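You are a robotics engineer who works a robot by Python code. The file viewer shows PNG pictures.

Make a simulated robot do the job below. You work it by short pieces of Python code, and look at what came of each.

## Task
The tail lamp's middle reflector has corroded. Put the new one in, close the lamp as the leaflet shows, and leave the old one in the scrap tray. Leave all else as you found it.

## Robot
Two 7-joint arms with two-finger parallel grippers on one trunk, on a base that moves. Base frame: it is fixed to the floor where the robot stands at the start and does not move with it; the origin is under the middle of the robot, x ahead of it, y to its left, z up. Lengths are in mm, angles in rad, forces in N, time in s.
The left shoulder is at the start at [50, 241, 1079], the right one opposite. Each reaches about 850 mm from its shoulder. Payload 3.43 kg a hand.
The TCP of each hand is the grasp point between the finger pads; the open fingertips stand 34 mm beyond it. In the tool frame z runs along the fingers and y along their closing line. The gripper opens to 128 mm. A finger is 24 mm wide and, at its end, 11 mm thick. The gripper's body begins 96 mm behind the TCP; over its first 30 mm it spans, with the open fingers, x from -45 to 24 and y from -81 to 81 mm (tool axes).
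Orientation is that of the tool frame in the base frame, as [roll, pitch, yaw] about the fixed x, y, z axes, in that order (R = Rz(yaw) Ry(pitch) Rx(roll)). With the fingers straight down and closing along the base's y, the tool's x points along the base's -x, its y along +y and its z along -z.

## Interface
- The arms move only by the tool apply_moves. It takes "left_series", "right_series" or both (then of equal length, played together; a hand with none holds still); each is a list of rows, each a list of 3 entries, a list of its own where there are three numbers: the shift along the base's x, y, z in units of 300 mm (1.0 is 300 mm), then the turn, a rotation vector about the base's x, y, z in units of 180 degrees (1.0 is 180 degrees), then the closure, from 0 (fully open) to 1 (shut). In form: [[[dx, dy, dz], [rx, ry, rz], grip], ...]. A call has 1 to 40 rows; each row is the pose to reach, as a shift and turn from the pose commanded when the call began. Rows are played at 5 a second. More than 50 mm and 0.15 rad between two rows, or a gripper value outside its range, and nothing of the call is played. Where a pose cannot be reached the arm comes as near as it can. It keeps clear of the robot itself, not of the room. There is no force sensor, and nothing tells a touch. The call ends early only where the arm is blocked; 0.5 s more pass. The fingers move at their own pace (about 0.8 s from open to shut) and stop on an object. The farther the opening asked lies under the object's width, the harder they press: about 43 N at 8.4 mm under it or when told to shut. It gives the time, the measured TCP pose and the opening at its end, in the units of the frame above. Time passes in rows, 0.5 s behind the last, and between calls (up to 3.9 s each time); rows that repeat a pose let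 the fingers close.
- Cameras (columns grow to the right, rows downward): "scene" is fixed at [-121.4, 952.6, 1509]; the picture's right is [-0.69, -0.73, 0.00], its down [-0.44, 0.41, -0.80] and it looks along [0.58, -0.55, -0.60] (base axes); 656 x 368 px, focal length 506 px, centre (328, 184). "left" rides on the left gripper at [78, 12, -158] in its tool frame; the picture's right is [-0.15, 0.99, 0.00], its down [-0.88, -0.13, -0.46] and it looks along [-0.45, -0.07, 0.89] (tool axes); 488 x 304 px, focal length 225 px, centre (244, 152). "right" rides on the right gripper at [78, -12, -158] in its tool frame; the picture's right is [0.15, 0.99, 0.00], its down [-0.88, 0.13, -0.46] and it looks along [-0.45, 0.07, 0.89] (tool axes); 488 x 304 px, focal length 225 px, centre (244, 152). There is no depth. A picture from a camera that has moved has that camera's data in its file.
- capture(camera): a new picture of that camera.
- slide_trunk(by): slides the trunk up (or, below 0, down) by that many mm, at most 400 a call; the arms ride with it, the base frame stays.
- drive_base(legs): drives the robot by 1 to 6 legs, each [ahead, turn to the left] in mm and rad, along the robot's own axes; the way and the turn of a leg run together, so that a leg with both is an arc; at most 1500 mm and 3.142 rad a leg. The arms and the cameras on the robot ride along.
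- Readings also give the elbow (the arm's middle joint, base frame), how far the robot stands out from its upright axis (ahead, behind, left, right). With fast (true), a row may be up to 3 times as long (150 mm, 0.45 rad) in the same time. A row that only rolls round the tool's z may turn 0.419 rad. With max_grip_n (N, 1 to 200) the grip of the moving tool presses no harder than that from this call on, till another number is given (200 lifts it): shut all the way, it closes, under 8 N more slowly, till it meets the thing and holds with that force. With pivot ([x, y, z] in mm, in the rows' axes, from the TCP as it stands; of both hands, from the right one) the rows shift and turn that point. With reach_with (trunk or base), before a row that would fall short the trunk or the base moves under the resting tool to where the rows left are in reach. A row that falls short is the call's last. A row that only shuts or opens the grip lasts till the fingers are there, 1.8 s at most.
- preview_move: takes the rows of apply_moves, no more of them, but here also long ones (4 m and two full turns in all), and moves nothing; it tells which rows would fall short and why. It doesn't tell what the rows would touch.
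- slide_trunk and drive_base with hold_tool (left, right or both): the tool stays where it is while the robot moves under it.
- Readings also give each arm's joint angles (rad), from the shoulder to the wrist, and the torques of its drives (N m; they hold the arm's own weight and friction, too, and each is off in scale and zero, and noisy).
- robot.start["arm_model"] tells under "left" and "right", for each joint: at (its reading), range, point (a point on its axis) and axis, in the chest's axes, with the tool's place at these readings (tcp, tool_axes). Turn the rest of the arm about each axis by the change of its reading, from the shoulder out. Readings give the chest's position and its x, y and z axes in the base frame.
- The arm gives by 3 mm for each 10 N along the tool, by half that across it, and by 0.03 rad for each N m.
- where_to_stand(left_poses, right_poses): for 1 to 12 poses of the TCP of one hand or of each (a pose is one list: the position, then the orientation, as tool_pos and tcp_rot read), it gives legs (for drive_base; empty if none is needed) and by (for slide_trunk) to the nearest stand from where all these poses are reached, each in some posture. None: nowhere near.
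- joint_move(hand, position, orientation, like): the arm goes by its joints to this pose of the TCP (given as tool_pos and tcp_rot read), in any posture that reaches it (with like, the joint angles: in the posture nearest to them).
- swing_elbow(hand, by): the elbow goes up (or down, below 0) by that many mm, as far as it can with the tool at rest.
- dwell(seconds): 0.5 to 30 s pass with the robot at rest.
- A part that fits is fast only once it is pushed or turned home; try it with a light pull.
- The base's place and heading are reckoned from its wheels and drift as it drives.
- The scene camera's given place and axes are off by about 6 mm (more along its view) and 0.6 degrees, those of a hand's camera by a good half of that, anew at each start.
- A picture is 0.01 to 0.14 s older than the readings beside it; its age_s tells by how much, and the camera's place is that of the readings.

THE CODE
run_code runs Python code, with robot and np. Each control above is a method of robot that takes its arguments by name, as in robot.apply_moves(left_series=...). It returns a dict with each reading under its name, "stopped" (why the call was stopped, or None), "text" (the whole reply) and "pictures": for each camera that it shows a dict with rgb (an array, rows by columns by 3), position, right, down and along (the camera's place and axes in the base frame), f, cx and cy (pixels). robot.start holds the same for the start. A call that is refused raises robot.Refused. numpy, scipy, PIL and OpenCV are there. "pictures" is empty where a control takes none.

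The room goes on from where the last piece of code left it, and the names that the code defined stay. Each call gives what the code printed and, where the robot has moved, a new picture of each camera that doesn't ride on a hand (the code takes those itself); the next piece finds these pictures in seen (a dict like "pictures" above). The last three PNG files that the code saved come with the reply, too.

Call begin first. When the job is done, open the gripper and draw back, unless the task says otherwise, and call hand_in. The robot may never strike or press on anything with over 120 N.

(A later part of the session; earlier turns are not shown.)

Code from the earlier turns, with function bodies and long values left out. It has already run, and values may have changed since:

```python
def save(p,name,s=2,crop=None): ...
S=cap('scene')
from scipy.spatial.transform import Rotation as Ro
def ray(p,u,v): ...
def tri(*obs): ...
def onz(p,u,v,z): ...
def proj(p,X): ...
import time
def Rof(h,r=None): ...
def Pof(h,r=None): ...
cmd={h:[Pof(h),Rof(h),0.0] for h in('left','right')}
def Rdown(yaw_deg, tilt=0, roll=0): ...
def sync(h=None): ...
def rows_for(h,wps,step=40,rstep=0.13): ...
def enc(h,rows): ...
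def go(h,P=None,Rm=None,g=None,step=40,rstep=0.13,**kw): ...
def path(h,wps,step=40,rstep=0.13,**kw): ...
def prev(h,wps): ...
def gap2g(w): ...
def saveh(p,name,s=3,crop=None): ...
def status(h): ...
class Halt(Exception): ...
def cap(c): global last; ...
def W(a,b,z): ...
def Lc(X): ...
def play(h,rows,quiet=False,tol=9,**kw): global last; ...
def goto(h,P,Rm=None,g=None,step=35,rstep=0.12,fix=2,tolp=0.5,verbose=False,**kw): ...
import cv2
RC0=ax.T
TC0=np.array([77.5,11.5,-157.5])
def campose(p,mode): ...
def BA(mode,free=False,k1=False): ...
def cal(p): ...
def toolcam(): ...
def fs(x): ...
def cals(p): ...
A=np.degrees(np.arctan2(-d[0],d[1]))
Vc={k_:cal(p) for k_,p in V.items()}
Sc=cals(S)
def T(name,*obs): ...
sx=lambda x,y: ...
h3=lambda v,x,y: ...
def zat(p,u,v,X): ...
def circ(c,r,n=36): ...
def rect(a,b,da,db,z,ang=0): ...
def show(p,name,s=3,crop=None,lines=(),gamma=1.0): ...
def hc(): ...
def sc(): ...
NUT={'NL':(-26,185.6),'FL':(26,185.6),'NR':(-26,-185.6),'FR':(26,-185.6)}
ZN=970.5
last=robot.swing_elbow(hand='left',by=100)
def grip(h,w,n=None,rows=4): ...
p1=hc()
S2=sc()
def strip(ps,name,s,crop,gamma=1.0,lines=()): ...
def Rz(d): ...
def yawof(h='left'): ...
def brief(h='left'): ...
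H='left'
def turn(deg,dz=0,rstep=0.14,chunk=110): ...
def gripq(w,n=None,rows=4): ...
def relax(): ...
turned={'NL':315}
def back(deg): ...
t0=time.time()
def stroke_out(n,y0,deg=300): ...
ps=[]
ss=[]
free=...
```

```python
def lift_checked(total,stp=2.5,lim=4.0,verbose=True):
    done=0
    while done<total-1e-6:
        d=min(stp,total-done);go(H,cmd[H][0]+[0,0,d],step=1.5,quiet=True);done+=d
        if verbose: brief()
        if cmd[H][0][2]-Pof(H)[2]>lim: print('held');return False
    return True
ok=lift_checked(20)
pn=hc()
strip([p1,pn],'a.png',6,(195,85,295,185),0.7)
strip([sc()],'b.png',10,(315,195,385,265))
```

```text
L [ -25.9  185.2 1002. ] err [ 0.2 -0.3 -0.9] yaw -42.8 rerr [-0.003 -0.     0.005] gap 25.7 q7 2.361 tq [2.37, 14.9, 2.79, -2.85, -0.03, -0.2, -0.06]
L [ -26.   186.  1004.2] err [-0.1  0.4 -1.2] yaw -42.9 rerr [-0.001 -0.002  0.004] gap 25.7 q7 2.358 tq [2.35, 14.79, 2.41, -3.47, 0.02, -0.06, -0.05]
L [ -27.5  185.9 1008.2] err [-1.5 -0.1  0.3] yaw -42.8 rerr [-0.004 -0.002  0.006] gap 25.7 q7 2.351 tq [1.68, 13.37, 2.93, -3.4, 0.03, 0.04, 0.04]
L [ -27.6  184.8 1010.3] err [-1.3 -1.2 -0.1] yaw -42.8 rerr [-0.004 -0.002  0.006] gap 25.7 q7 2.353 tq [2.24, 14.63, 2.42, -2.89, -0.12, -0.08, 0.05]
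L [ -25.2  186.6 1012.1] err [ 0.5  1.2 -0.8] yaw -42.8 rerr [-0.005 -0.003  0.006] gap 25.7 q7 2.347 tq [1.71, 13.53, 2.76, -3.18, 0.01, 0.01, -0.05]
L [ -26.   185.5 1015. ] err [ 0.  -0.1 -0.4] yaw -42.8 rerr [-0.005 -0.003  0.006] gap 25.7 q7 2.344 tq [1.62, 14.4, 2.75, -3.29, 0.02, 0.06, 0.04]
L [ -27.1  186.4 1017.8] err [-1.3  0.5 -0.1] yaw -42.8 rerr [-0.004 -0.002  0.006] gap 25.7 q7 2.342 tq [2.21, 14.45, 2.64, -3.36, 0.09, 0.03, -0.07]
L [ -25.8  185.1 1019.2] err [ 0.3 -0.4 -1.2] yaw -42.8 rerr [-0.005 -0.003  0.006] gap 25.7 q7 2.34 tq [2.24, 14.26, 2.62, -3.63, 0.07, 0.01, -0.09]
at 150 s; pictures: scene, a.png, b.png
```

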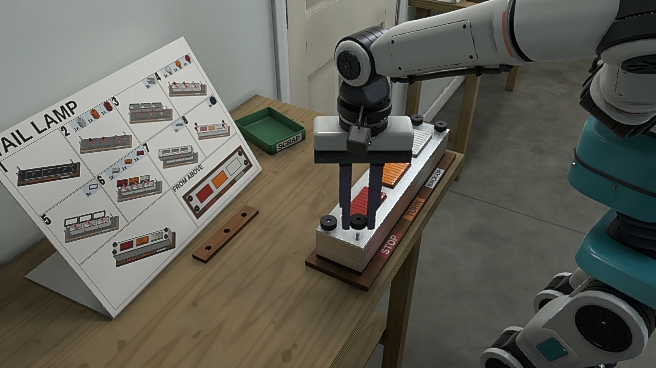

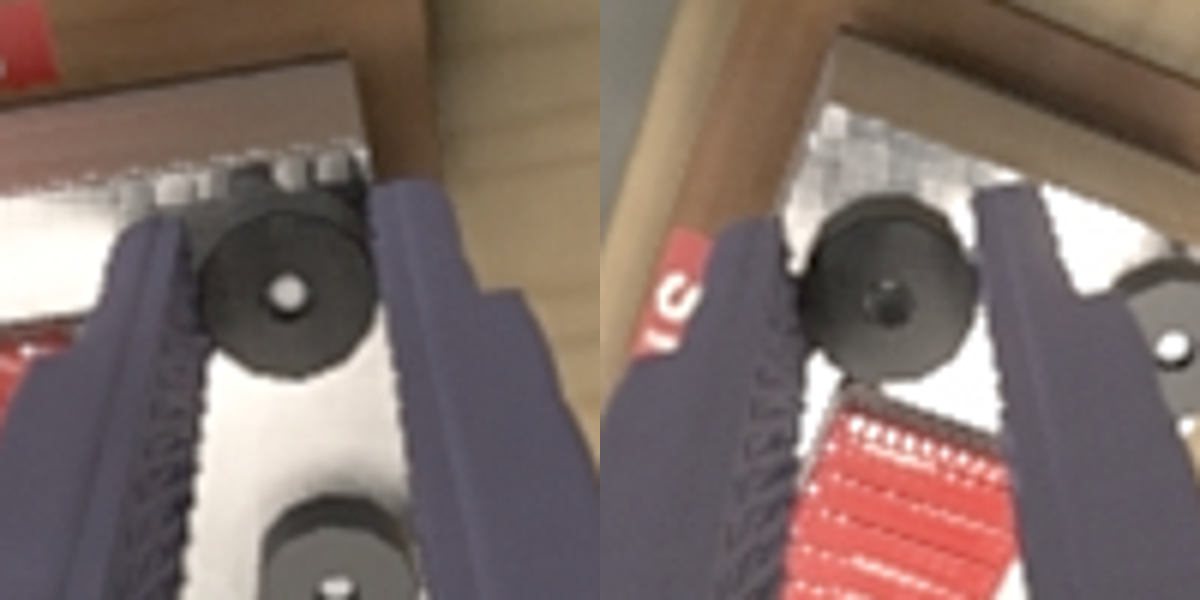

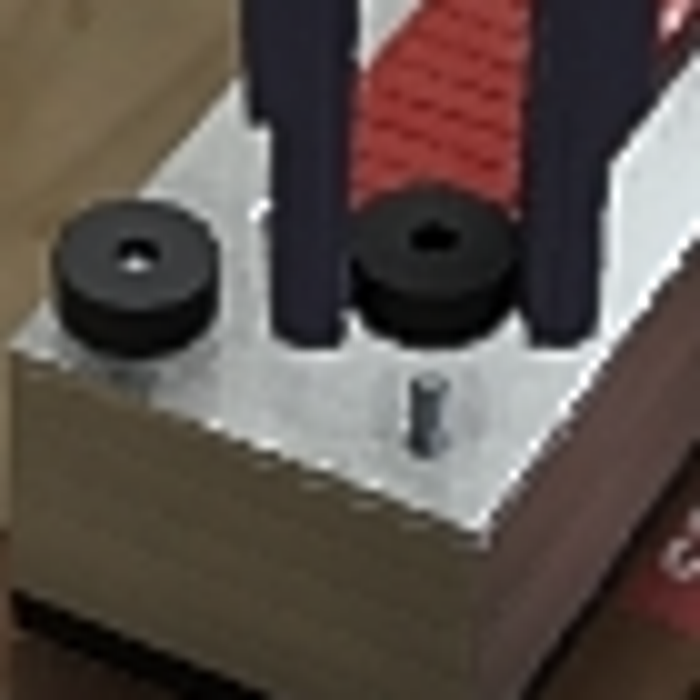

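```python
print('table left end',Lc(onz(Vc['i'],1464/3,540/3,877)),Lc(onz(Vc['i'],1010/3,0,877)))
for n,(u,v) in dict(leafBL=(283,797),leafBR=(654,427),tray1=(682,385),tray2=(762,352)).items(): print(n,Lc(onz(Sc,u/2.5,v/2.5,877)))
SPOT={'NL':(95,300),'FL':(150,300),'NR':(95,240),'FR':(150,240)}
def lower_touch(zmin,stp=1.0,lim=2.0,verbose=False):
    e0=Pof(H)[2]-cmd[H][0][2]
    while cmd[H][0][2]>zmin+1e-6:
        go(H,cmd[H][0]-[0,0,min(stp,cmd[H][0][2]-zmin)],quiet=True)
        if verbose: brief()
        if Pof(H)[2]-cmd[H][0][2]-e0>lim: print('touch at',Pof(H)[2]);return True
    print('no touch, z',Pof(H)[2]);return False
go(H,cmd[H][0]+[0,0,15],quiet=True)
turn(-210,0,0.2)
goto(H,W(*SPOT['NL'],1030),Rdown(A+90),fix=0)
goto(H,W(*SPOT['NL'],924),Rdown(A+90),step=25)
lower_touch(910,verbose=True)
strip([hc()],'a.png',6,(195,85,295,185),0.7)
s_=sc();u,v=proj(s_,W(*SPOT['NL'],890)).astype(int);show(s_,'b.png',10,(u-35,v-35,u+35,v+25))
```

```text
table left end [-67.3 907.9 877. ] [-74.2 227.9 877. ]
leafBL [248.3 448.4 877. ]
leafBR [274.4  31.5 877. ]
tray1 [289.4 -31.  877. ]
tray2 [ 256.7 -110.8  877. ]
left pos [ 352.3  662.6 1029.3] err [ 0.5  1.2 -0.7] rerr [-0.002 -0.     0.   ] gap 25.7 q [0.806, 1.477, -0.44, 1.208, -1.77, 1.89, -1.614] elb [89.7, 549.4, 1175.5] t 157.7
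left pos [350.8 661.  924.7] err [-1.  -0.4  0.7] rerr [-0.002 -0.     0.   ] gap 25.7 q [0.527, 1.557, -0.607, 1.255, -1.555, 1.492, -1.587] elb [71.5, 550.7, 1184.0] t 160.4
L [ 94.7 299.3 922.1] err [-0.1 -0.8 -0.9] yaw 106.9 rerr [-0.002 -0.     0.   ] gap 25.7 q7 -1.588 tq [4.96, 17.94, 3.57, -0.05, -0.04, -0.02, -0.02]
L [ 95.2 300.5 921.9] err [ 0.1  0.5 -0.1] yaw 106.9 rerr [-0.002 -0.     0.   ] gap 25.7 q7 -1.588 tq [4.09, 17.65, 3.45, -0.35, 0.03, -0.08, -0.04]
L [ 95.  300.3 920.4] err [-0.1  0.3 -0.6] yaw 106.9 rerr [-0.002 -0.     0.   ] gap 25.7 q7 -1.588 tq [4.17, 17.84, 3.46, -0.26, 0.04, -0.08, -0.02]
L [ 94.9 298.9 919.8] err [ 0.2 -1.1 -0.2] yaw 106.9 rerr [-0.002 -0.     0.   ] gap 25.7 q7 -1.588 tq [4.49, 17.63, 3.44, -0.27, -0.01, 0.06, -0.06]
L [ 95.  299.  919.3] err [ 0.3 -1.   0.3] yaw 106.9 rerr [-0.001 -0.002  0.   ] gap 25.7 q7 -1.59 tq [4.24, 17.64, 3.16, -0.25, 0.1, -0.12, -0.04]
L [ 94.6 300.5 917.8] err [-0.5  0.4 -0.2] yaw 106.9 rerr [-0.001 -0.002  0.   ] gap 25.7 q7 -1.59 tq [4.13, 17.39, 3.44, -0.14, -0.04, -0.02, 0.0]
L [ 93.4 300.  917.9] err [-1.5 -0.5  0.9] yaw 106.9 rerr [ 0.    -0.004  0.   ] gap 25.7 q7 -1.587 tq [3.31, 16.96, 2.66, 0.45, 0.26, 0.05, 0.0]
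L [ 93.3 299.9 917.9] err [-1.6 -0.6  1.9] yaw 106.9 rerr [-0.    -0.002  0.   ] gap 25.7 q7 -1.587 tq [3.46, 15.1, 2.59, -0.3, 0.02, 0.04, -0.12]
L [ 93.3 299.9 917.9] err [-1.6 -0.6  2.9] yaw 106.9 rerr [-0.    -0.002  0.   ] gap 25.7 q7 -1.587 tq [2.67, 14.3, 2.04, -0.23, 0.06, -0.14, -0.05]
touch at 917.9
at 165 s; pictures: scene, a.png, b.png
```

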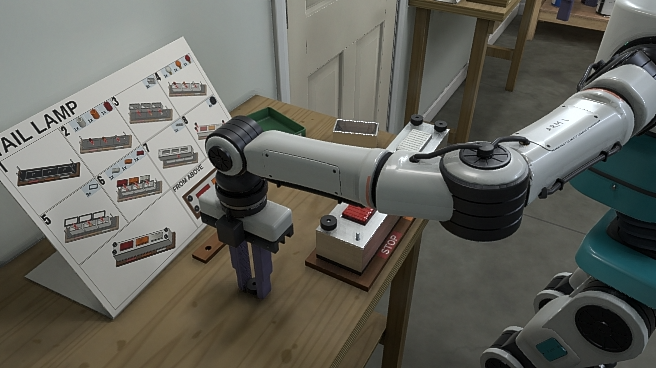

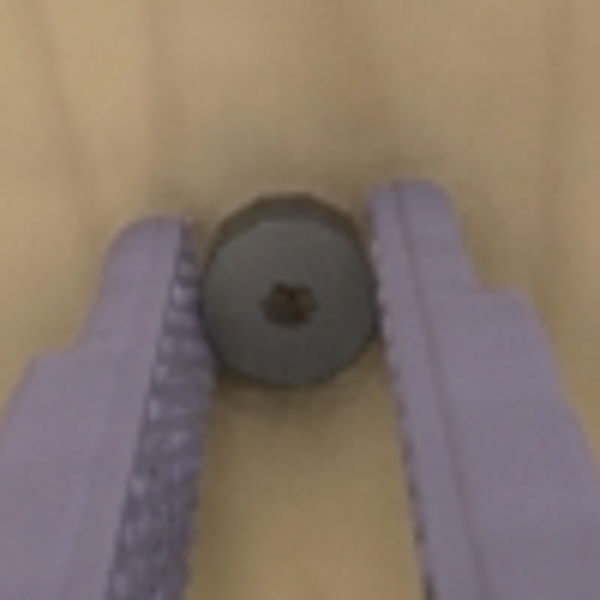

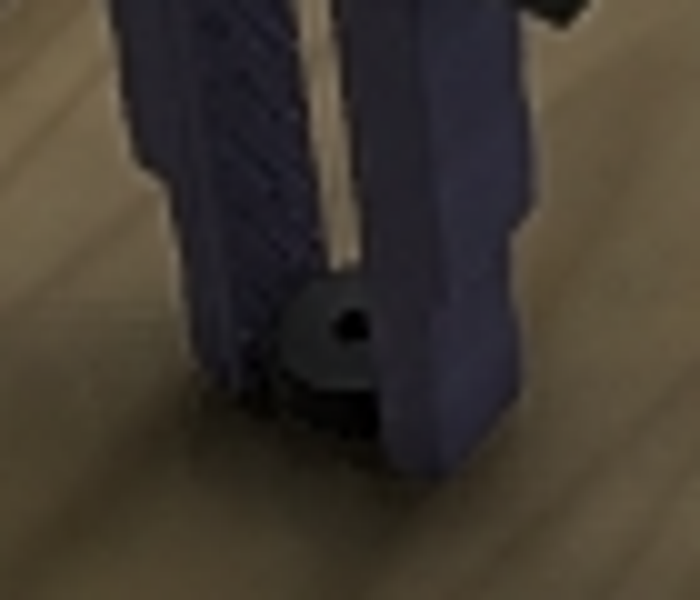

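```python
relax();gripq(40,None,4)
go(H,cmd[H][0]+[0,0,30],step=10,quiet=True);pa=hc()
goto(H,W(*SPOT['NL'],1025),Rdown(A+90),fix=0)
goto(H,W(*NUT['FL'],1015),Rdown(A+5),gap2g(35),fix=1)
p=hc();show(p,'a.png',5,(150,40,340,220),[circ(W(*NUT[n],ZN),13) for n in NUT]+[circ(W(*SPOT['NL'],895),13)])
s_=sc();u,v=proj(s_,W(*SPOT['NL'],890)).astype(int);show(s_,'b.png',10,(u-35,v-35,u+35,v+25),gamma=0.7)
```

```text
left pos [ 352.8  662.3 1024.6] err [ 1.   0.9 -0.4] rerr [ 0.005  0.004 -0.001] gap 40.1 q [0.77, 1.478, -0.421, 1.215, -1.766, 1.874, -1.611] elb [89.9, 546.4, 1173.5] t 168.7
left pos [ 319.   531.6 1014.9] err [ 0.  -0.3 -0.1] rerr [-0.005  0.008  0.003] gap 34.9 q [0.73, 1.812, -0.686, 1.834, -1.377, 1.585, -2.649] elb [20.7, 545.8, 1245.0] t 172.4
at 172 s; pictures: scene, a.png, b.png
```

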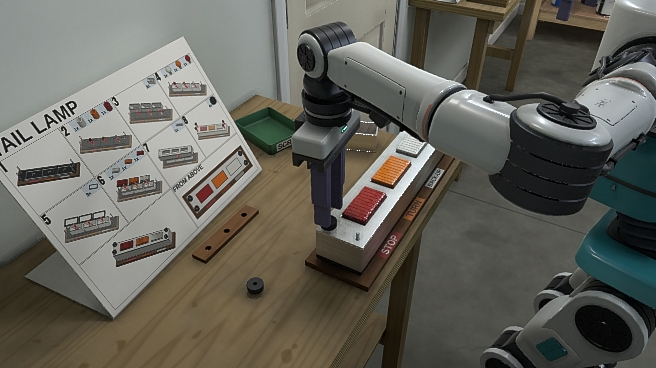

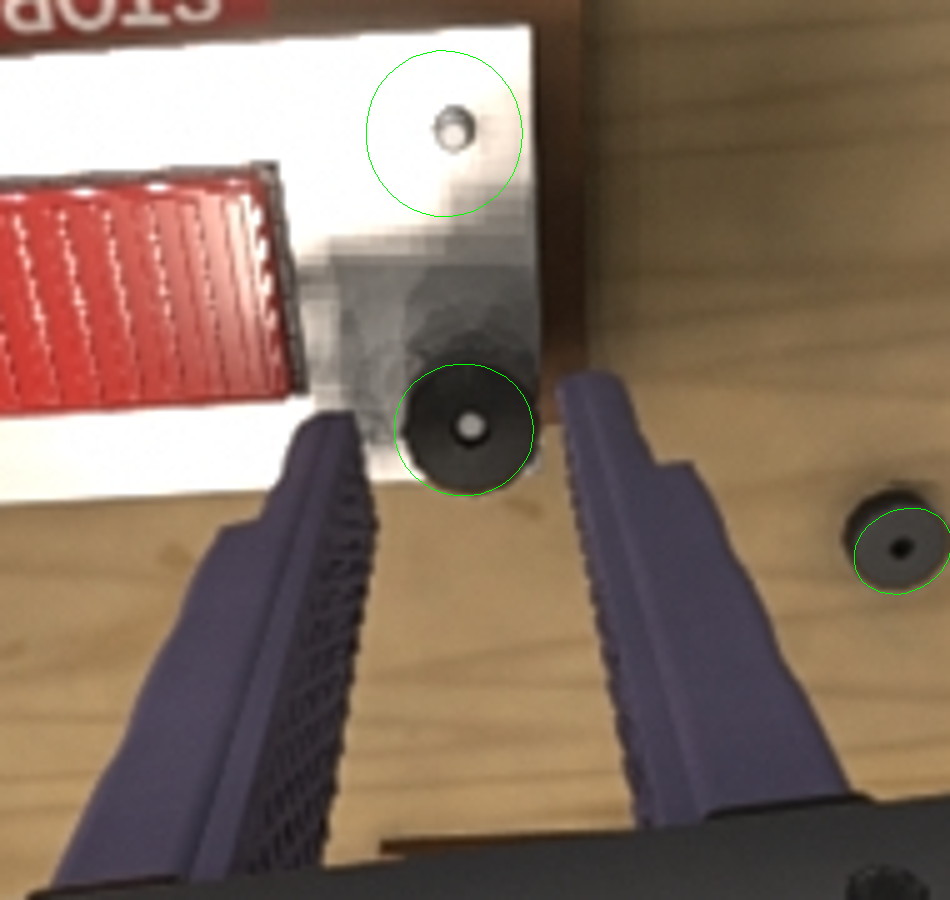

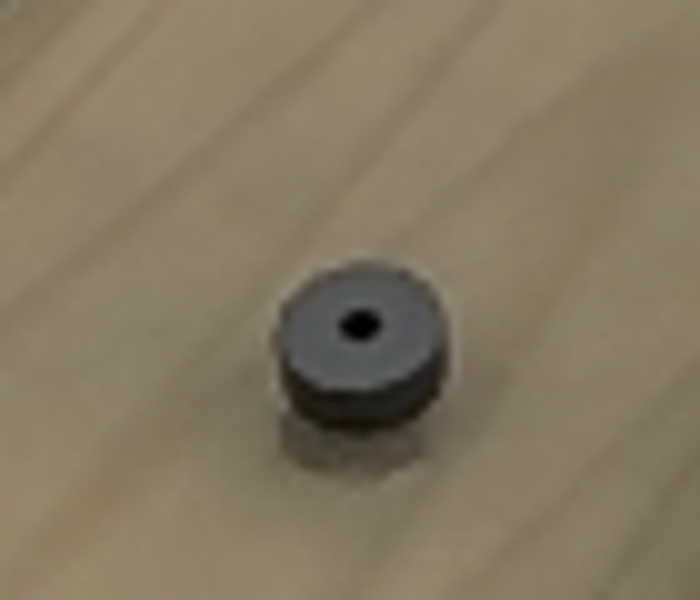

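```python
def unscrew(n,y0,maxs=4):
    for i in range(maxs):
        if turned.get(n,0)>0: back(300)
        if stroke_out(n,y0): return True
    return False
free=unscrew('FL',A+5);print(free)
strip([p1,hc()],'a.png',6,(215,105,275,165),0.7)
```

```text
left pos [317.6 531.5 993.9] err [-1.4 -0.4  0.6] rerr [ 0.001 -0.001 -0.005] gap 34.9 q [0.714, 1.826, -0.749, 1.855, -1.393, 1.499, -2.656] elb [16.6, 545.8, 1247.5] t 174.0
L [ 24.9 185.4 994.2] err [-1.  -0.5 -0.9] yaw -38.2 rerr [-0.008 -0.003 -0.001] gap 26.0 q7 2.545 tq [4.3, 18.79, 4.34, -3.47, -0.56, 0.09, 0.05]
FL turned 300 z 993.9 994.2 994.2
left pos [318.6 532.4 993.5] err [-0.4  0.5 -0.6] rerr [-0.001 -0.007  0.005] gap 34.8 q [0.74, 1.822, -0.773, 1.857, -1.4, 1.497, -2.646] elb [19.0, 543.2, 1249.1] t 195.3
L [ 26.1 185.4 995.1] err [ 0.1 -0.2 -0.9] yaw -38.0 rerr [-0.01  -0.005  0.003] gap 24.2 q7 2.555 tq [4.01, 18.49, 5.12, -3.49, -0.56, -0.18, 0.05]
FL turned 600 z 993.4 995.1 995.1
left pos [319.8 531.4 993.6] err [ 0.8 -0.5 -1.4] rerr [-0.002  0.001  0.   ] gap 35.2 q [0.73, 1.812, -0.749, 1.85, -1.398, 1.52, -2.648] elb [19.6, 546.2, 1242.4] t 216.1
L [ 25.7 185.  994.5] err [-0.1 -0.7 -2.3] yaw -37.6 rerr [-0.003  0.     0.01 ] gap 25.4 q7 2.571 tq [4.2, 16.21, 5.66, -2.29, 0.29, -0.39, 0.06]
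FL turned 900 z 994.5 994.5 994.5
left pos [318.7 533.4 996.6] err [-0.3  1.5  0.8] rerr [-0.     0.002 -0.005] gap 34.7 q [0.71, 1.826, -0.735, 1.85, -1.389, 1.513, -2.66] elb [20.1, 544.3, 1246.7] t 235.0
L [ 25.9 185.8 998.5] err [-0.2  0.2  0.9] yaw -38.2 rerr [-0.002  0.    -0.001] gap 26.0 q7 2.553 tq [3.62, 18.35, 4.54, -3.56, -0.81, -0.3, 0.02]
FL turned 1200 z 996.5 998.5 998.6
False
at 248 s; pictures: scene, a.png
```

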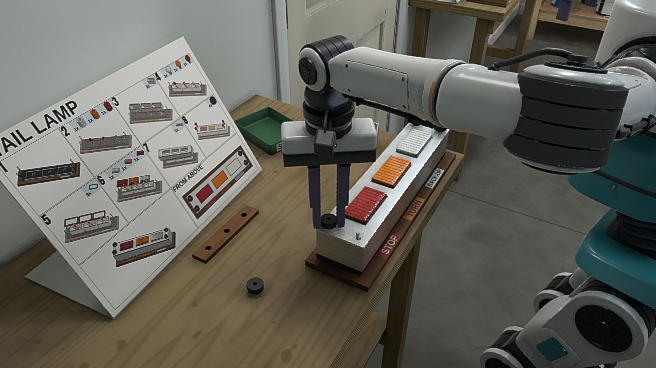

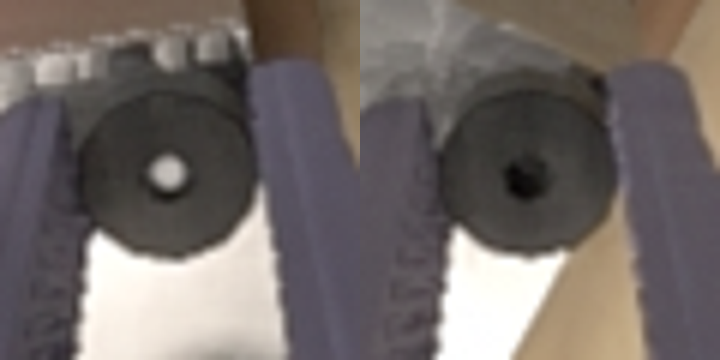

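```python
sA=sc()
back(300);sB=sc()
n='FL';y0=A+5
goto(H,W(*NUT[n],996.6),Rdown(y0),None,step=8,fix=1,tolp=0.8)
gripq(0,25,6);brief();ps=[hc()]
P=cmd[H][0].copy();P[2]=Pof(H)[2]+3;go(H,P,step=1.2,quiet=True);brief()
for i in range(5):
    turn(60,0.2);turned[n]+=60;brief();ps.append(hc())
strip(ps,'a.png',5,(220,105,270,165),0.7)
strip([S,sA,sB,sc()],'b.png',8,(310,200,355,245))
```

```text
left pos [319.7 532.6 996.6] err [0.7 0.7 0. ] rerr [-0.009 -0.003  0.004] gap 34.6 q [0.737, 1.813, -0.759, 1.845, -1.391, 1.511, -2.655] elb [19.0, 544.0, 1246.4] t 257.0
L [ 27.  186.4 996.1] err [ 0.7  1.  -0.5] yaw 22.1 rerr [-0.007 -0.002  0.004] gap 24.5 q7 -2.655 tq [3.34, 12.7, 3.83, -0.97, 0.07, -0.04, -0.01]
L [ 27.1 186.3 996.1] err [ 0.8  1.  -3. ] yaw 22.1 rerr [-0.01  -0.001  0.004] gap 24.5 q7 -2.655 tq [4.37, 14.42, 5.07, -1.31, 0.12, 0.11, -0.06]
L [ 27.  186.8 995.6] err [ 0.6  1.4 -3.7] yaw 82.0 rerr [-0.006 -0.003  0.002] gap 24.5 q7 -1.613 tq [4.7, 14.08, 6.14, -1.17, 0.35, -0.8, 0.03]
L [ 24.6 186.7 996.9] err [-1.7  0.6 -2.6] yaw 142.0 rerr [ 0.004 -0.001  0.003] gap 24.5 q7 -0.562 tq [4.77, 13.96, 6.41, -2.81, -0.28, -1.22, 0.05]
L [ 24.5 185.8 996.6] err [-1.5 -0.2 -3.1] yaw -157.8 rerr [0.003 0.01  0.006] gap 24.5 q7 0.487 tq [4.85, 16.29, 6.47, -3.59, -1.15, -1.16, 0.04]
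L [ 25.3 184.4 996.6] err [-0.4 -1.4 -3.3] yaw -98.1 rerr [-0.006  0.01   0.   ] gap 24.5 q7 1.525 tq [4.6, 17.07, 6.25, -3.69, -1.03, -0.8, 0.04]
L [  26.4  184.8 1001. ] err [ 0.6 -0.7  0.9] yaw -37.9 rerr [-0.007 -0.001  0.004] gap 24.5 q7 2.555 tq [3.28, 17.0, 3.1, -2.79, -0.41, 0.23, 0.03]
at 269 s; pictures: scene, a.png, b.png
```

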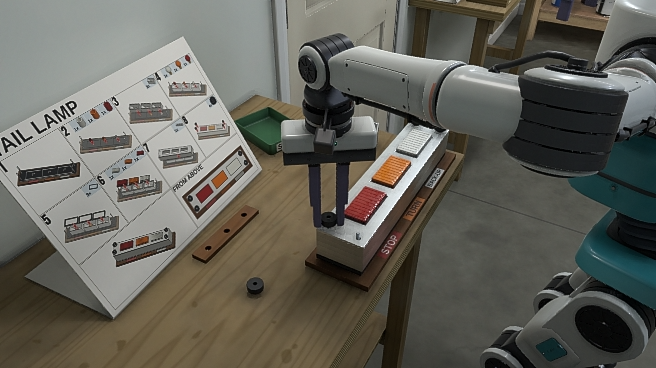

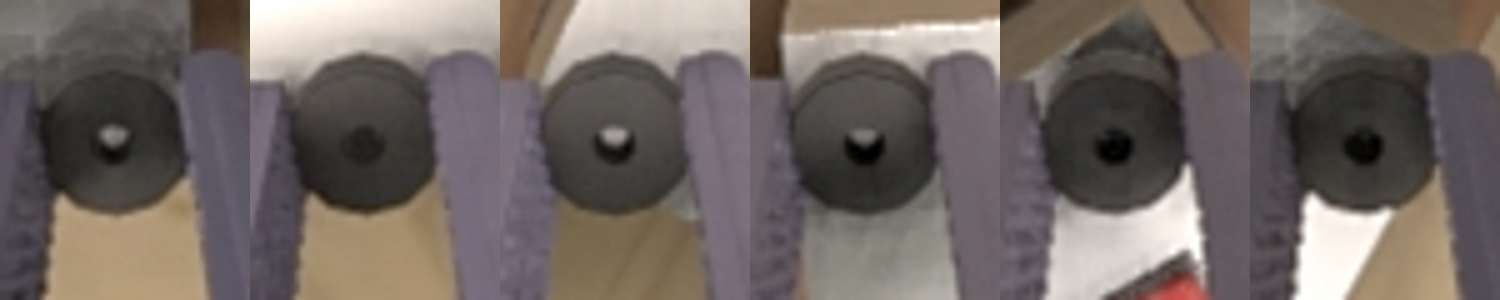

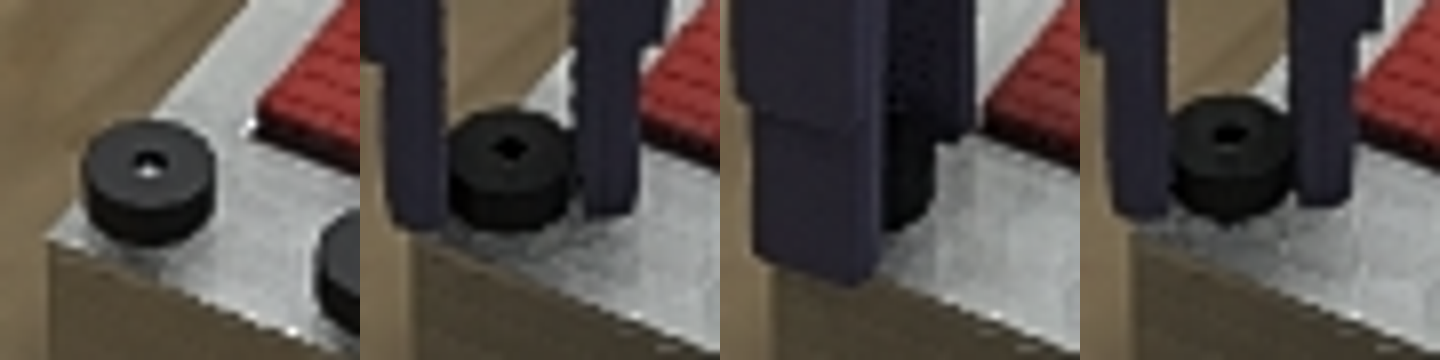

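```python
def park_nut(n):
    ok=lift_checked(18,3,verbose=False);brief()
    assert ok
    go(H,cmd[H][0]+[0,0,15],quiet=True)
    y=last[H+'_joint angles'][6]
    cy=np.degrees(np.arctan2(-cmd[H][1][1,0],-cmd[H][1][0,0]))
    d=((A+90-cy)%360)-360 if y>0 else ((A+90-cy+180)%360)-180
    print('turn back',d)
    turn(d,0,0.2)
    goto(H,W(*SPOT[n],1030),Rdown(A+90),fix=0)
    goto(H,W(*SPOT[n],923),Rdown(A+90),step=25,fix=1)
    lower_touch(910)
    relax();gripq(40,None,4)
    go(H,cmd[H][0]+[0,0,30],step=10,quiet=True);p=hc()
    goto(H,W(*SPOT[n],1025),Rdown(A+90),fix=0)
    return p
pa=park_nut('FL')
goto(H,W(*NUT['NR'],1020),Rdown(A),gap2g(35),fix=0)
print(last['text'])
p=hc();show(p,'a.png',5,(150,40,340,220),[circ(W(*NUT[n],ZN),13) for n in NUT])
```

```text
L [  27.9  185.1 1017.3] err [ 1.9  0.1 -0.8] yaw -38.1 rerr [-0.004  0.002  0.   ] gap 24.5 q7 2.553 tq [3.23, 15.68, 3.55, -1.35, 0.04, 0.02, 0.01]
turn back -214.99999999999994
left pos [ 400.8  677.9 1025.7] err [-3.6  0.6 -4.3] rerr [-0.    -0.002  0.006] gap 24.5 q [1.14, 1.218, -0.517, 0.909, -2.117, 1.962, -1.772] elb [161.9, 529.9, 1157.1] t 280.9
left pos [404.6 677.2 926. ] err [ 0.2 -0.1  3. ] rerr [ 0.    -0.005 -0.006] gap 24.5 q [0.826, 1.237, -0.504, 0.939, -1.96, 1.707, -1.731] elb [143.8, 531.3, 1126.8] t 282.8
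touch at 917.5
left pos [ 404.2  679.7 1025.2] err [-0.2  2.4  0.2] rerr [-0.    -0.003  0.004] gap 40.0 q [1.164, 1.22, -0.552, 0.901, -2.103, 1.955, -1.768] elb [165.1, 529.8, 1160.0] t 292.0
left pos [ 376.8  159.5 1018.4] err [-0.1 -2.1 -1.6] rerr [ 0.009 -0.     0.001] gap 35.1 q [1.552, 0.752, -1.33, 2.08, -1.473, 1.785, -1.511] elb [287.8, 438.8, 1190.7] t 295.6
clock: 295.6
left_tool_pos: [376.8, 159.5, 1018.4]
left_tcp_rot: [3.133, 0.003, -2.846]
left_finger_gap: 35.1
left_joint angles: [1.552, 0.752, -1.33, 2.08, -1.473, 1.785, -1.511]
left_joint torques: [7.86, 1.08, 3.58, -0.44, -0.04, -0.1, -0.11]
left_elbow: [287.8, 438.8, 1190.7]
right_tool_pos: [331.6, -254.3, 1148.6]
right_tcp_rot: [3.141, 0.002, -3.142]
right_finger_gap: 127.8
right_joint angles: [2.185, 1.059, -1.588, 2.089, -1.038, 1.861, -2.037]
right_joint torques: [5.34, -2.42, 6.66, -4.03, 0.1, 0.08, -0.07]
right_elbow: [188.5, -500.4, 1290.1]
left joints allow a turn about the tool's z of: [1.396, -4.538]
trunk travel left (down, up): [-360.0, 41.0]
robot x, y, heading: [-1.1, 2.8, -0.0]
stands out: [425.0, 280.0, 503.0, 563.0]
chest position: [-0.5, -0.1, 1191.1]
chest axes: [[1.0, 0.0, 0.0001], [0.0, 1.0, -0.0001], [-0.0001, 0.0001, 1.0]]
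at 296 s; pictures: scene, a.png
```

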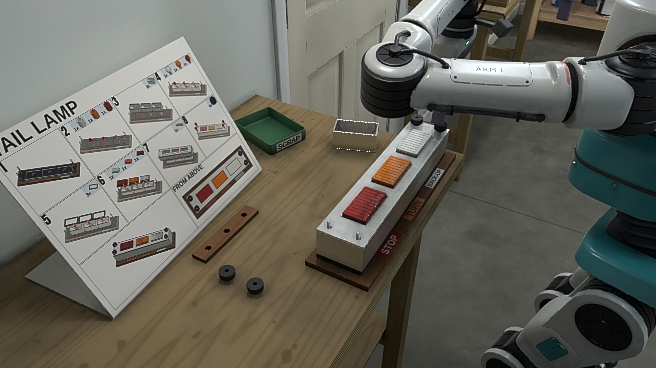

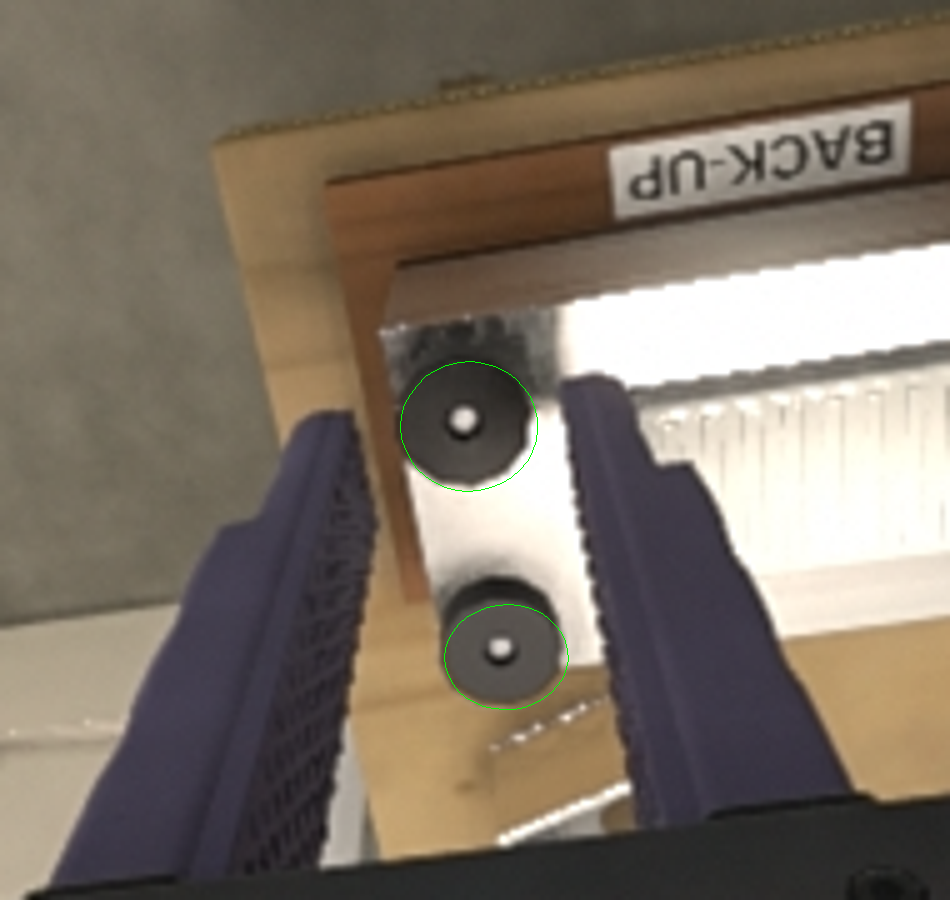

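```python
last=robot.swing_elbow(hand='left',by=80);sync(H)
Y0={'NL':A,'FL':A+5,'NR':A-60,'FR':A-65}
goto(H,W(*NUT['NR'],1015),Rdown(Y0['NR']),gap2g(35),fix=1)
free=unscrew('NR',Y0['NR'],5);print(free)
strip([p1,hc()],'a.png',6,(215,105,275,165),0.7)
```

```text
left pos [ 377.3  161.3 1014.4] err [ 0.4 -0.3 -0.6] rerr [0.002 0.004 0.001] gap 35.1 q [1.841, 0.778, -1.672, 2.082, -1.356, 1.557, -2.602] elb [279.0, 448.3, 1251.4] t 299.4
left pos [376.2 162.9 994.2] err [-0.7  1.3  0.9] rerr [ 0.005 -0.002 -0.001] gap 35.1 q [1.803, 0.784, -1.696, 2.103, -1.412, 1.525, -2.588] elb [278.7, 444.1, 1244.9] t 301.1
L [ -27.4 -185.2  994.5] err [-1.5 -0.1 -0.6] yaw -102.8 rerr [-0.002 -0.009  0.006] gap 24.4 q7 2.601 tq [8.62, -0.01, 2.21, -1.95, -0.09, 0.86, 0.03]
NR turned 300 z 994.0 994.5 994.6
left pos [377.7 159.2 993. ] err [ 0.8 -2.4 -1.1] rerr [-0.    -0.003  0.   ] gap 35.0 q [1.817, 0.778, -1.702, 2.1, -1.401, 1.518, -2.588] elb [278.4, 446.0, 1242.4] t 320.7
L [ -27.4 -186.1  994.8] err [-1.2 -0.9 -1.2] yaw -102.8 rerr [-0.005  0.003  0.005] gap 26.0 q7 2.594 tq [8.57, -0.43, 2.39, -2.24, -0.29, 0.4, 0.05]
NR turned 600 z 992.9 994.8 994.8
left pos [376.1 159.7 992.2] err [-0.8 -1.9 -2.8] rerr [-0.003  0.002  0.   ] gap 34.8 q [1.819, 0.778, -1.707, 2.098, -1.396, 1.515, -2.592] elb [278.6, 446.0, 1242.1] t 339.7
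L [ -26.6 -186.   993. ] err [-0.5 -0.6 -3.8] yaw -102.9 rerr [0.002 0.004 0.004] gap 25.1 q7 2.594 tq [10.17, -0.55, 4.35, -4.09, -0.81, -0.22, 0.06]
NR turned 900 z 992.1 993.0 993.0
left pos [376.7 163.2 995.7] err [-0.2  1.6 -0.1] rerr [-0.002  0.     0.003] gap 34.5 q [1.819, 0.787, -1.698, 2.098, -1.393, 1.527, -2.595] elb [275.7, 444.6, 1239.1] t 359.3
L [ -27.5 -185.   996.7] err [-1.6  0.1 -0.9] yaw -103.4 rerr [-0.003 -0.01  -0.005] gap 24.2 q7 2.588 tq [7.74, -1.17, 2.3, -2.16, -0.16, 0.6, 0.05]
NR turned 1200 z 995.5 996.7 996.7
left pos [377.  159.9 998.2] err [ 0.1 -1.7  1.6] rerr [-0.001  0.007  0.005] gap 35.3 q [1.812, 0.775, -1.698, 2.089, -1.393, 1.524, -2.592] elb [278.5, 443.2, 1244.4] t 379.3
L [ -26.2 -187.3  999.8] err [ 0.3 -1.7  1.3] yaw -102.8 rerr [-0.001  0.002  0.005] gap 25.7 q7 2.585 tq [7.99, -1.09, 2.5, -1.14, 0.13, 0.44, 0.0]
NR turned 1500 z 998.1 999.8 1004.0
True
at 393 s; pictures: scene, a.png
```

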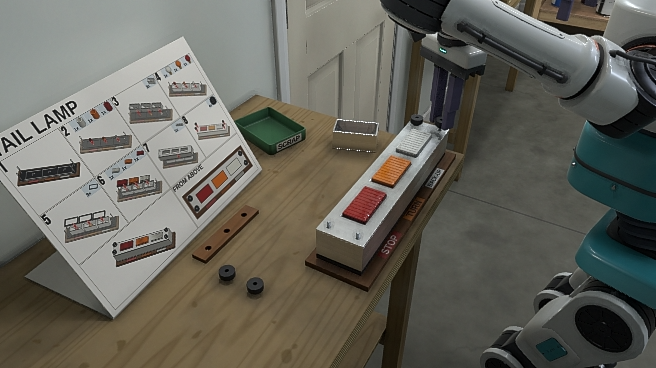

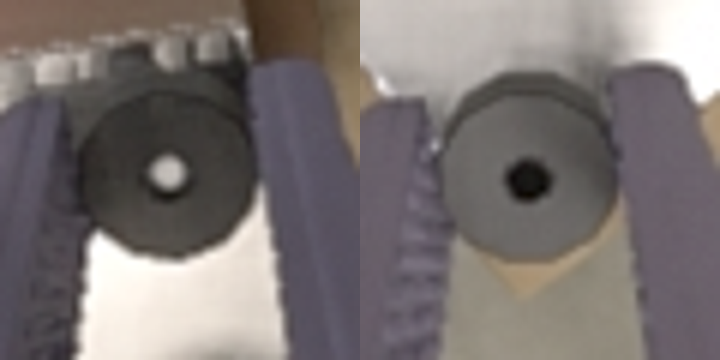

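```python
pa=park_nut('NR')
goto(H,W(*NUT['FR'],1025),Rdown(A),gap2g(35),fix=0)
last=robot.swing_elbow(hand='left',by=70);sync(H)
goto(H,W(*NUT['FR'],1015),Rdown(Y0['FR']),gap2g(35),fix=0)
p=hc();show(p,'a.png',5,(150,40,340,220),[circ(W(*NUT[n],ZN),13) for n in NUT])
```

```text
L [ -27.1 -187.7 1020.3] err [-0.5 -2.4 -1. ] yaw -102.9 rerr [0.003 0.003 0.004] gap 25.7 q7 2.562 tq [7.5, -2.46, 3.05, -2.86, 0.06, 0.02, -0.1]
turn back -149.99999999999994
left pos [ 369.9  602.5 1032.1] err [ 0.7 -1.5  2.1] rerr [ 0.004  0.002 -0.002] gap 25.7 q [1.878, 1.525, -1.646, 1.419, -1.597, 1.803, -1.388] elb [82.3, 548.3, 1200.5] t 405.1
left pos [369.5 602.9 922.8] err [ 0.3 -1.1 -0.2] rerr [-0.003 -0.005 -0.002] gap 25.7 q [1.658, 1.559, -1.761, 1.445, -1.552, 1.464, -1.391] elb [77.2, 550.3, 1185.2] t 407.3
touch at 918.6
left pos [ 369.8  604.1 1024.4] err [ 0.6  0.1 -0.6] rerr [ 0.002  0.005 -0.011] gap 39.9 q [1.775, 1.531, -1.56, 1.417, -1.599, 1.792, -1.403] elb [82.4, 551.3, 1197.4] t 414.5
left pos [ 425.1  176.4 1024.9] err [-1.5 -0.3 -0.1] rerr [-0.    -0.001  0.005] gap 35.0 q [1.78, 0.761, -1.609, 1.902, -1.393, 1.623, -1.7] elb [285.4, 440.4, 1239.3] t 417.9
left pos [ 425.8  177.6 1016.3] err [-0.8  0.9  1.3] rerr [ 0.002 -0.005 -0.003] gap 35.0 q [2.016, 0.73, -1.92, 1.913, -1.278, 1.424, -2.882] elb [273.7, 431.9, 1289.4] t 421.5
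at 421 s; pictures: scene, a.png
```

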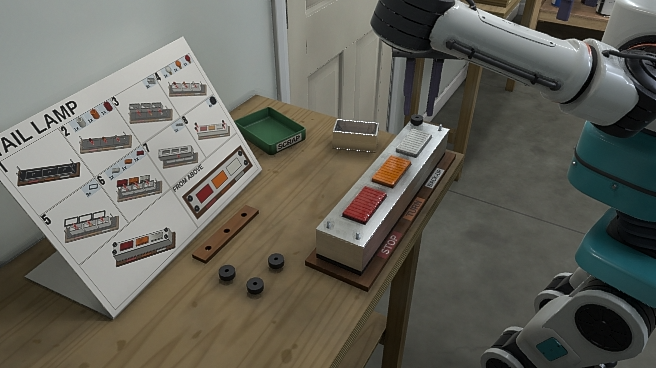

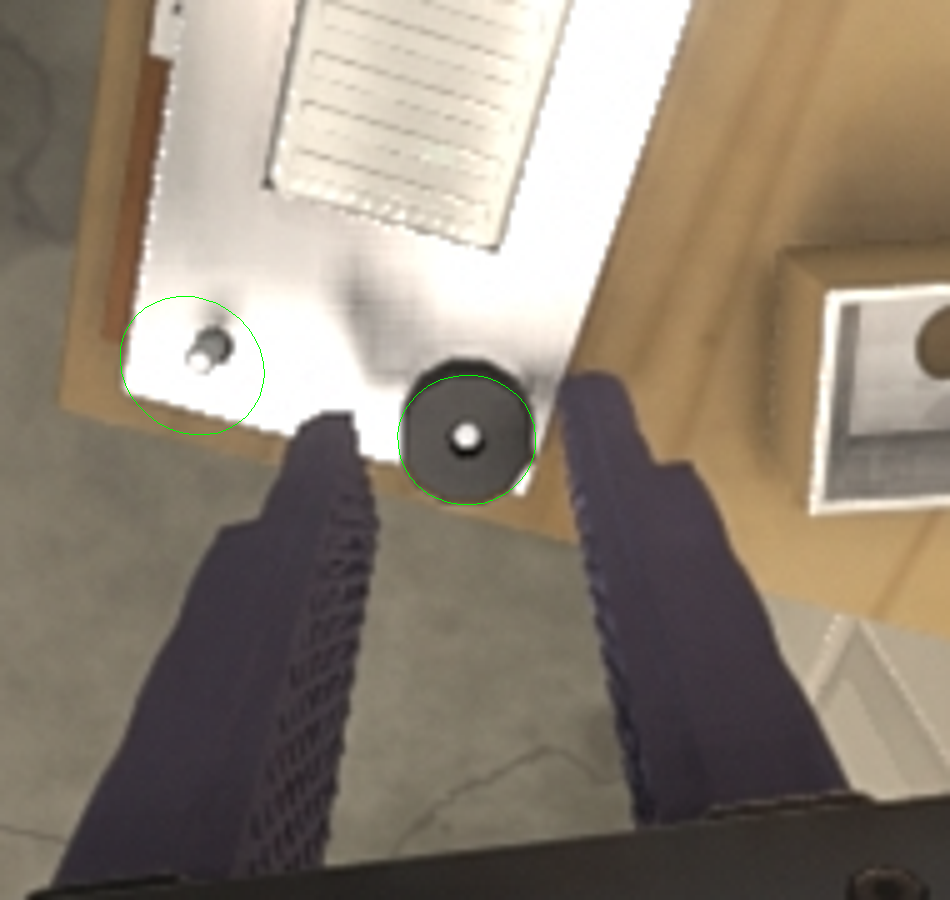

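```python
Y0['FR']=A-55
free=unscrew('FR',Y0['FR'],5);print(free)
strip([p1,hc()],'a.png',6,(215,105,275,165),0.7)
```

```text
left pos [426.2 176.9 993.5] err [-0.4  0.2  0.2] rerr [ 0.     0.001 -0.001] gap 35.0 q [1.979, 0.724, -1.95, 1.916, -1.314, 1.377, -2.698] elb [276.5, 430.2, 1281.3] t 422.7
L [  25.8 -186.2  994.2] err [-0.  -0.7 -0.9] yaw -98.1 rerr [ 0.005 -0.     0.   ] gap 25.3 q7 2.478 tq [8.71, -3.3, 3.65, -2.16, 0.41, -0.52, 0.06]
FR turned 300 z 993.5 994.2 994.2
left pos [425.6 176.3 993.3] err [-1.  -0.4 -0.8] rerr [-0.002  0.     0.   ] gap 34.7 q [1.848, 0.75, -1.778, 1.915, -1.386, 1.489, -2.674] elb [281.2, 436.1, 1252.4] t 442.3
L [  25.  -186.4  994.7] err [-0.7 -1.1 -1.3] yaw -98.1 rerr [-0.    -0.001  0.   ] gap 25.8 q7 2.475 tq [10.47, -1.03, 3.38, -4.38, -0.52, 0.42, 0.04]
FR turned 600 z 993.4 994.7 994.7
left pos [427.  177.1 996.4] err [0.4 0.4 1.4] rerr [-0.003  0.001  0.002] gap 35.1 q [1.848, 0.756, -1.777, 1.909, -1.382, 1.491, -2.681] elb [281.8, 439.9, 1249.6] t 461.9
L [  25.7 -185.9  997.5] err [-0.2 -0.4  0.7] yaw -98.1 rerr [-0.001 -0.     0.   ] gap 24.4 q7 2.477 tq [9.81, -0.72, 2.88, -4.09, -0.89, 0.3, 0.07]
FR turned 900 z 995.7 997.5 997.5
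left pos [427.1 175.7 994.2] err [ 0.5 -1.  -1.6] rerr [-0.003  0.    -0.002] gap 35.2 q [1.84, 0.756, -1.773, 1.913, -1.391, 1.487, -2.677] elb [280.7, 440.1, 1250.7] t 481.8
L [  25.  -186.7  995.8] err [-0.6 -1.4 -1.8] yaw -97.7 rerr [-0.002  0.006  0.007] gap 25.7 q7 2.482 tq [9.65, -1.04, 2.75, -3.74, -0.32, 0.55, 0.05]
FR turned 1200 z 995.9 995.8 995.8
left pos [427.5 178.3 997.6] err [0.9 1.6 1. ] rerr [ 0.002 -0.002  0.003] gap 34.6 q [1.862, 0.752, -1.787, 1.908, -1.377, 1.489, -2.679] elb [279.6, 440.9, 1254.5] t 501.3
L [  25.1 -186.5  999. ] err [-0.6 -1.2  0.5] yaw -98.0 rerr [-0.006  0.005  0.003] gap 26.1 q7 2.464 tq [9.46, -1.4, 1.98, -3.93, -1.09, 0.17, 0.01]
FR turned 1500 z 997.3 999.0 1002.6
True
at 513 s; pictures: scene, a.png
```

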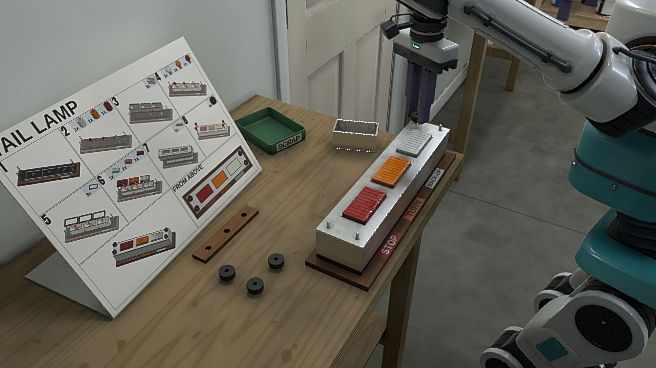

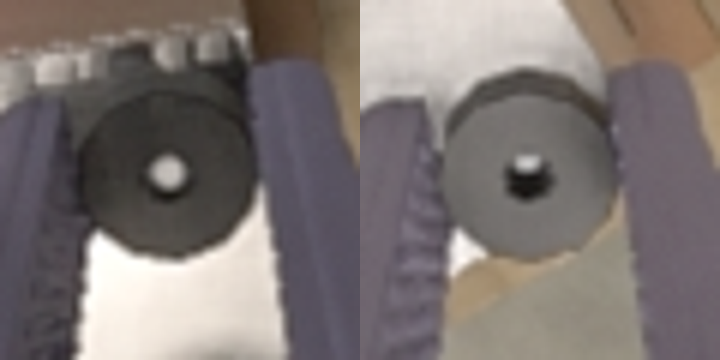

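```python
pa=park_nut('FR')
goto(H,W(0,0,1030),Rdown(A+90),gap2g(110),fix=0)
last=robot.swing_elbow(hand='left',by=40);status(H)
base=cmd[H][0].copy();ims=[]
for i in range(8):
    d=np.array([[0,0,8],[0,0,-8],[8,0,0],[0,8,0]][i%4])
    path(H,[(base+d,None,None),(base+d,None,None),(base,None,None),(base,None,None)],quiet=True)
    p=cap('left');ims.append(p)
    c,Rc=campose(p,'pic');Rp=Rc@RC0.T;Pp=c-Rp@TC0
    g0=cv2.cvtColor(ims[0]['rgb'],cv2.COLOR_RGB2GRAY)[40:170,190:300].astype(np.float32);g1=cv2.cvtColor(p['rgb'],cv2.COLOR_RGB2GRAY)[40:170,190:300].astype(np.float32)
    sh,_=cv2.phaseCorrelate(g0,g1)
    print((Pof(H)-base).round(1),(Pp-base).round(1),Ro.from_matrix(Rof(H)@cmd[H][1].T).as_rotvec().round(3),Ro.from_matrix(Rp@cmd[H][1].T).as_rotvec().round(3),np.round(sh,2))
p=cal(p);show(p,'a.png',3,None,[rect(0,0,84,399,953.5),rect(0,0,42,84,960.5)])
```

```text
L [  27.3 -185.2 1021.1] err [1.2 0.7 0.6] yaw -98.4 rerr [ 0.     0.002 -0.005] gap 26.1 q7 2.447 tq [8.8, -1.27, 3.38, -2.83, 0.07, 0.02, -0.08]
turn back -154.99999999999994
left pos [ 421.4  617.3 1027.8] err [-0.4 -2.6 -2.2] rerr [-0.004  0.     0.   ] gap 26.1 q [2.026, 1.328, -1.925, 1.134, -1.508, 1.698, -1.484] elb [137.0, 538.0, 1223.4] t 524.9
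left pos [420.8 617.7 921. ] err [-1.  -2.2 -2. ] rerr [ 0.008 -0.    -0.008] gap 26.1 q [1.803, 1.353, -1.997, 1.182, -1.456, 1.403, -1.473] elb [135.3, 538.9, 1204.4] t 527.0
touch at 919.9
left pos [ 421.6  619.8 1027. ] err [-0.2 -0.1  2. ] rerr [-0.     0.002  0.002] gap 39.7 q [1.972, 1.337, -1.861, 1.138, -1.531, 1.703, -1.485] elb [134.1, 539.0, 1224.0] t 532.3
left pos [ 348.8  344.  1029.1] err [ 0.9 -2.7 -0.9] rerr [-0.     0.002  0.   ] gap 109.7 q [2.131, 1.358, -1.916, 2.149, -1.361, 1.681, -0.492] elb [124.8, 540.3, 1230.4] t 534.7
left pos [ 349.3  343.9 1029.2] err [ 1.4 -2.8 -0.8] rerr [-0.     0.002  0.   ] gap 109.7 q [2.595, 1.276, -2.443, 2.147, -1.288, 1.543, -0.531] elb [115.8, 536.2, 1266.5] t 535.9
[ 0.1 -2.2 -0.1] [ 0.9  0.  -1.9] [-0.002  0.001  0.   ] [-0.002  0.001  0.   ] [0.  0.5]
[-0.1 -0.7 -0.2] [ 1.2  1.9 -0.7] [-0.002  0.001  0.   ] [-0.001  0.003  0.001] [0.5  0.06]
[ 1.1  0.8 -1. ] [ 0.7  2.2 -1.6] [-0.002  0.001  0.   ] [-0.002 -0.001  0.   ] [ 0.49 -0.01]
[ 0.6 -1.3 -1.6] [ 1.6 -0.1  0.1] [-0.001  0.003  0.   ] [0.    0.003 0.001] [0.46 0.42]
[-0.1  1.2 -1.2] [ 0.7  1.2 -0.8] [-0.001  0.003  0.   ] [-0.003  0.004  0.   ] [ 0.71 -0.17]
[-0.8 -2.2 -0.7] [-0.8  0.6  0.6] [-0.002  0.001  0.   ] [-0.001  0.002  0.   ] [0.03 0.55]
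[ 1.6  0.7 -0.4] [ 1.3 -0.3 -0.9] [-0.002 -0.     0.   ] [-0.002 -0.     0.   ] [0.95 0.43]
[-0.1 -0.8 -0.9] [-0.4  0.6 -0.3] [-0.     0.002  0.   ] [0.001 0.005 0.   ] [-0.2   0.47]
at 544 s; pictures: scene, a.png
```

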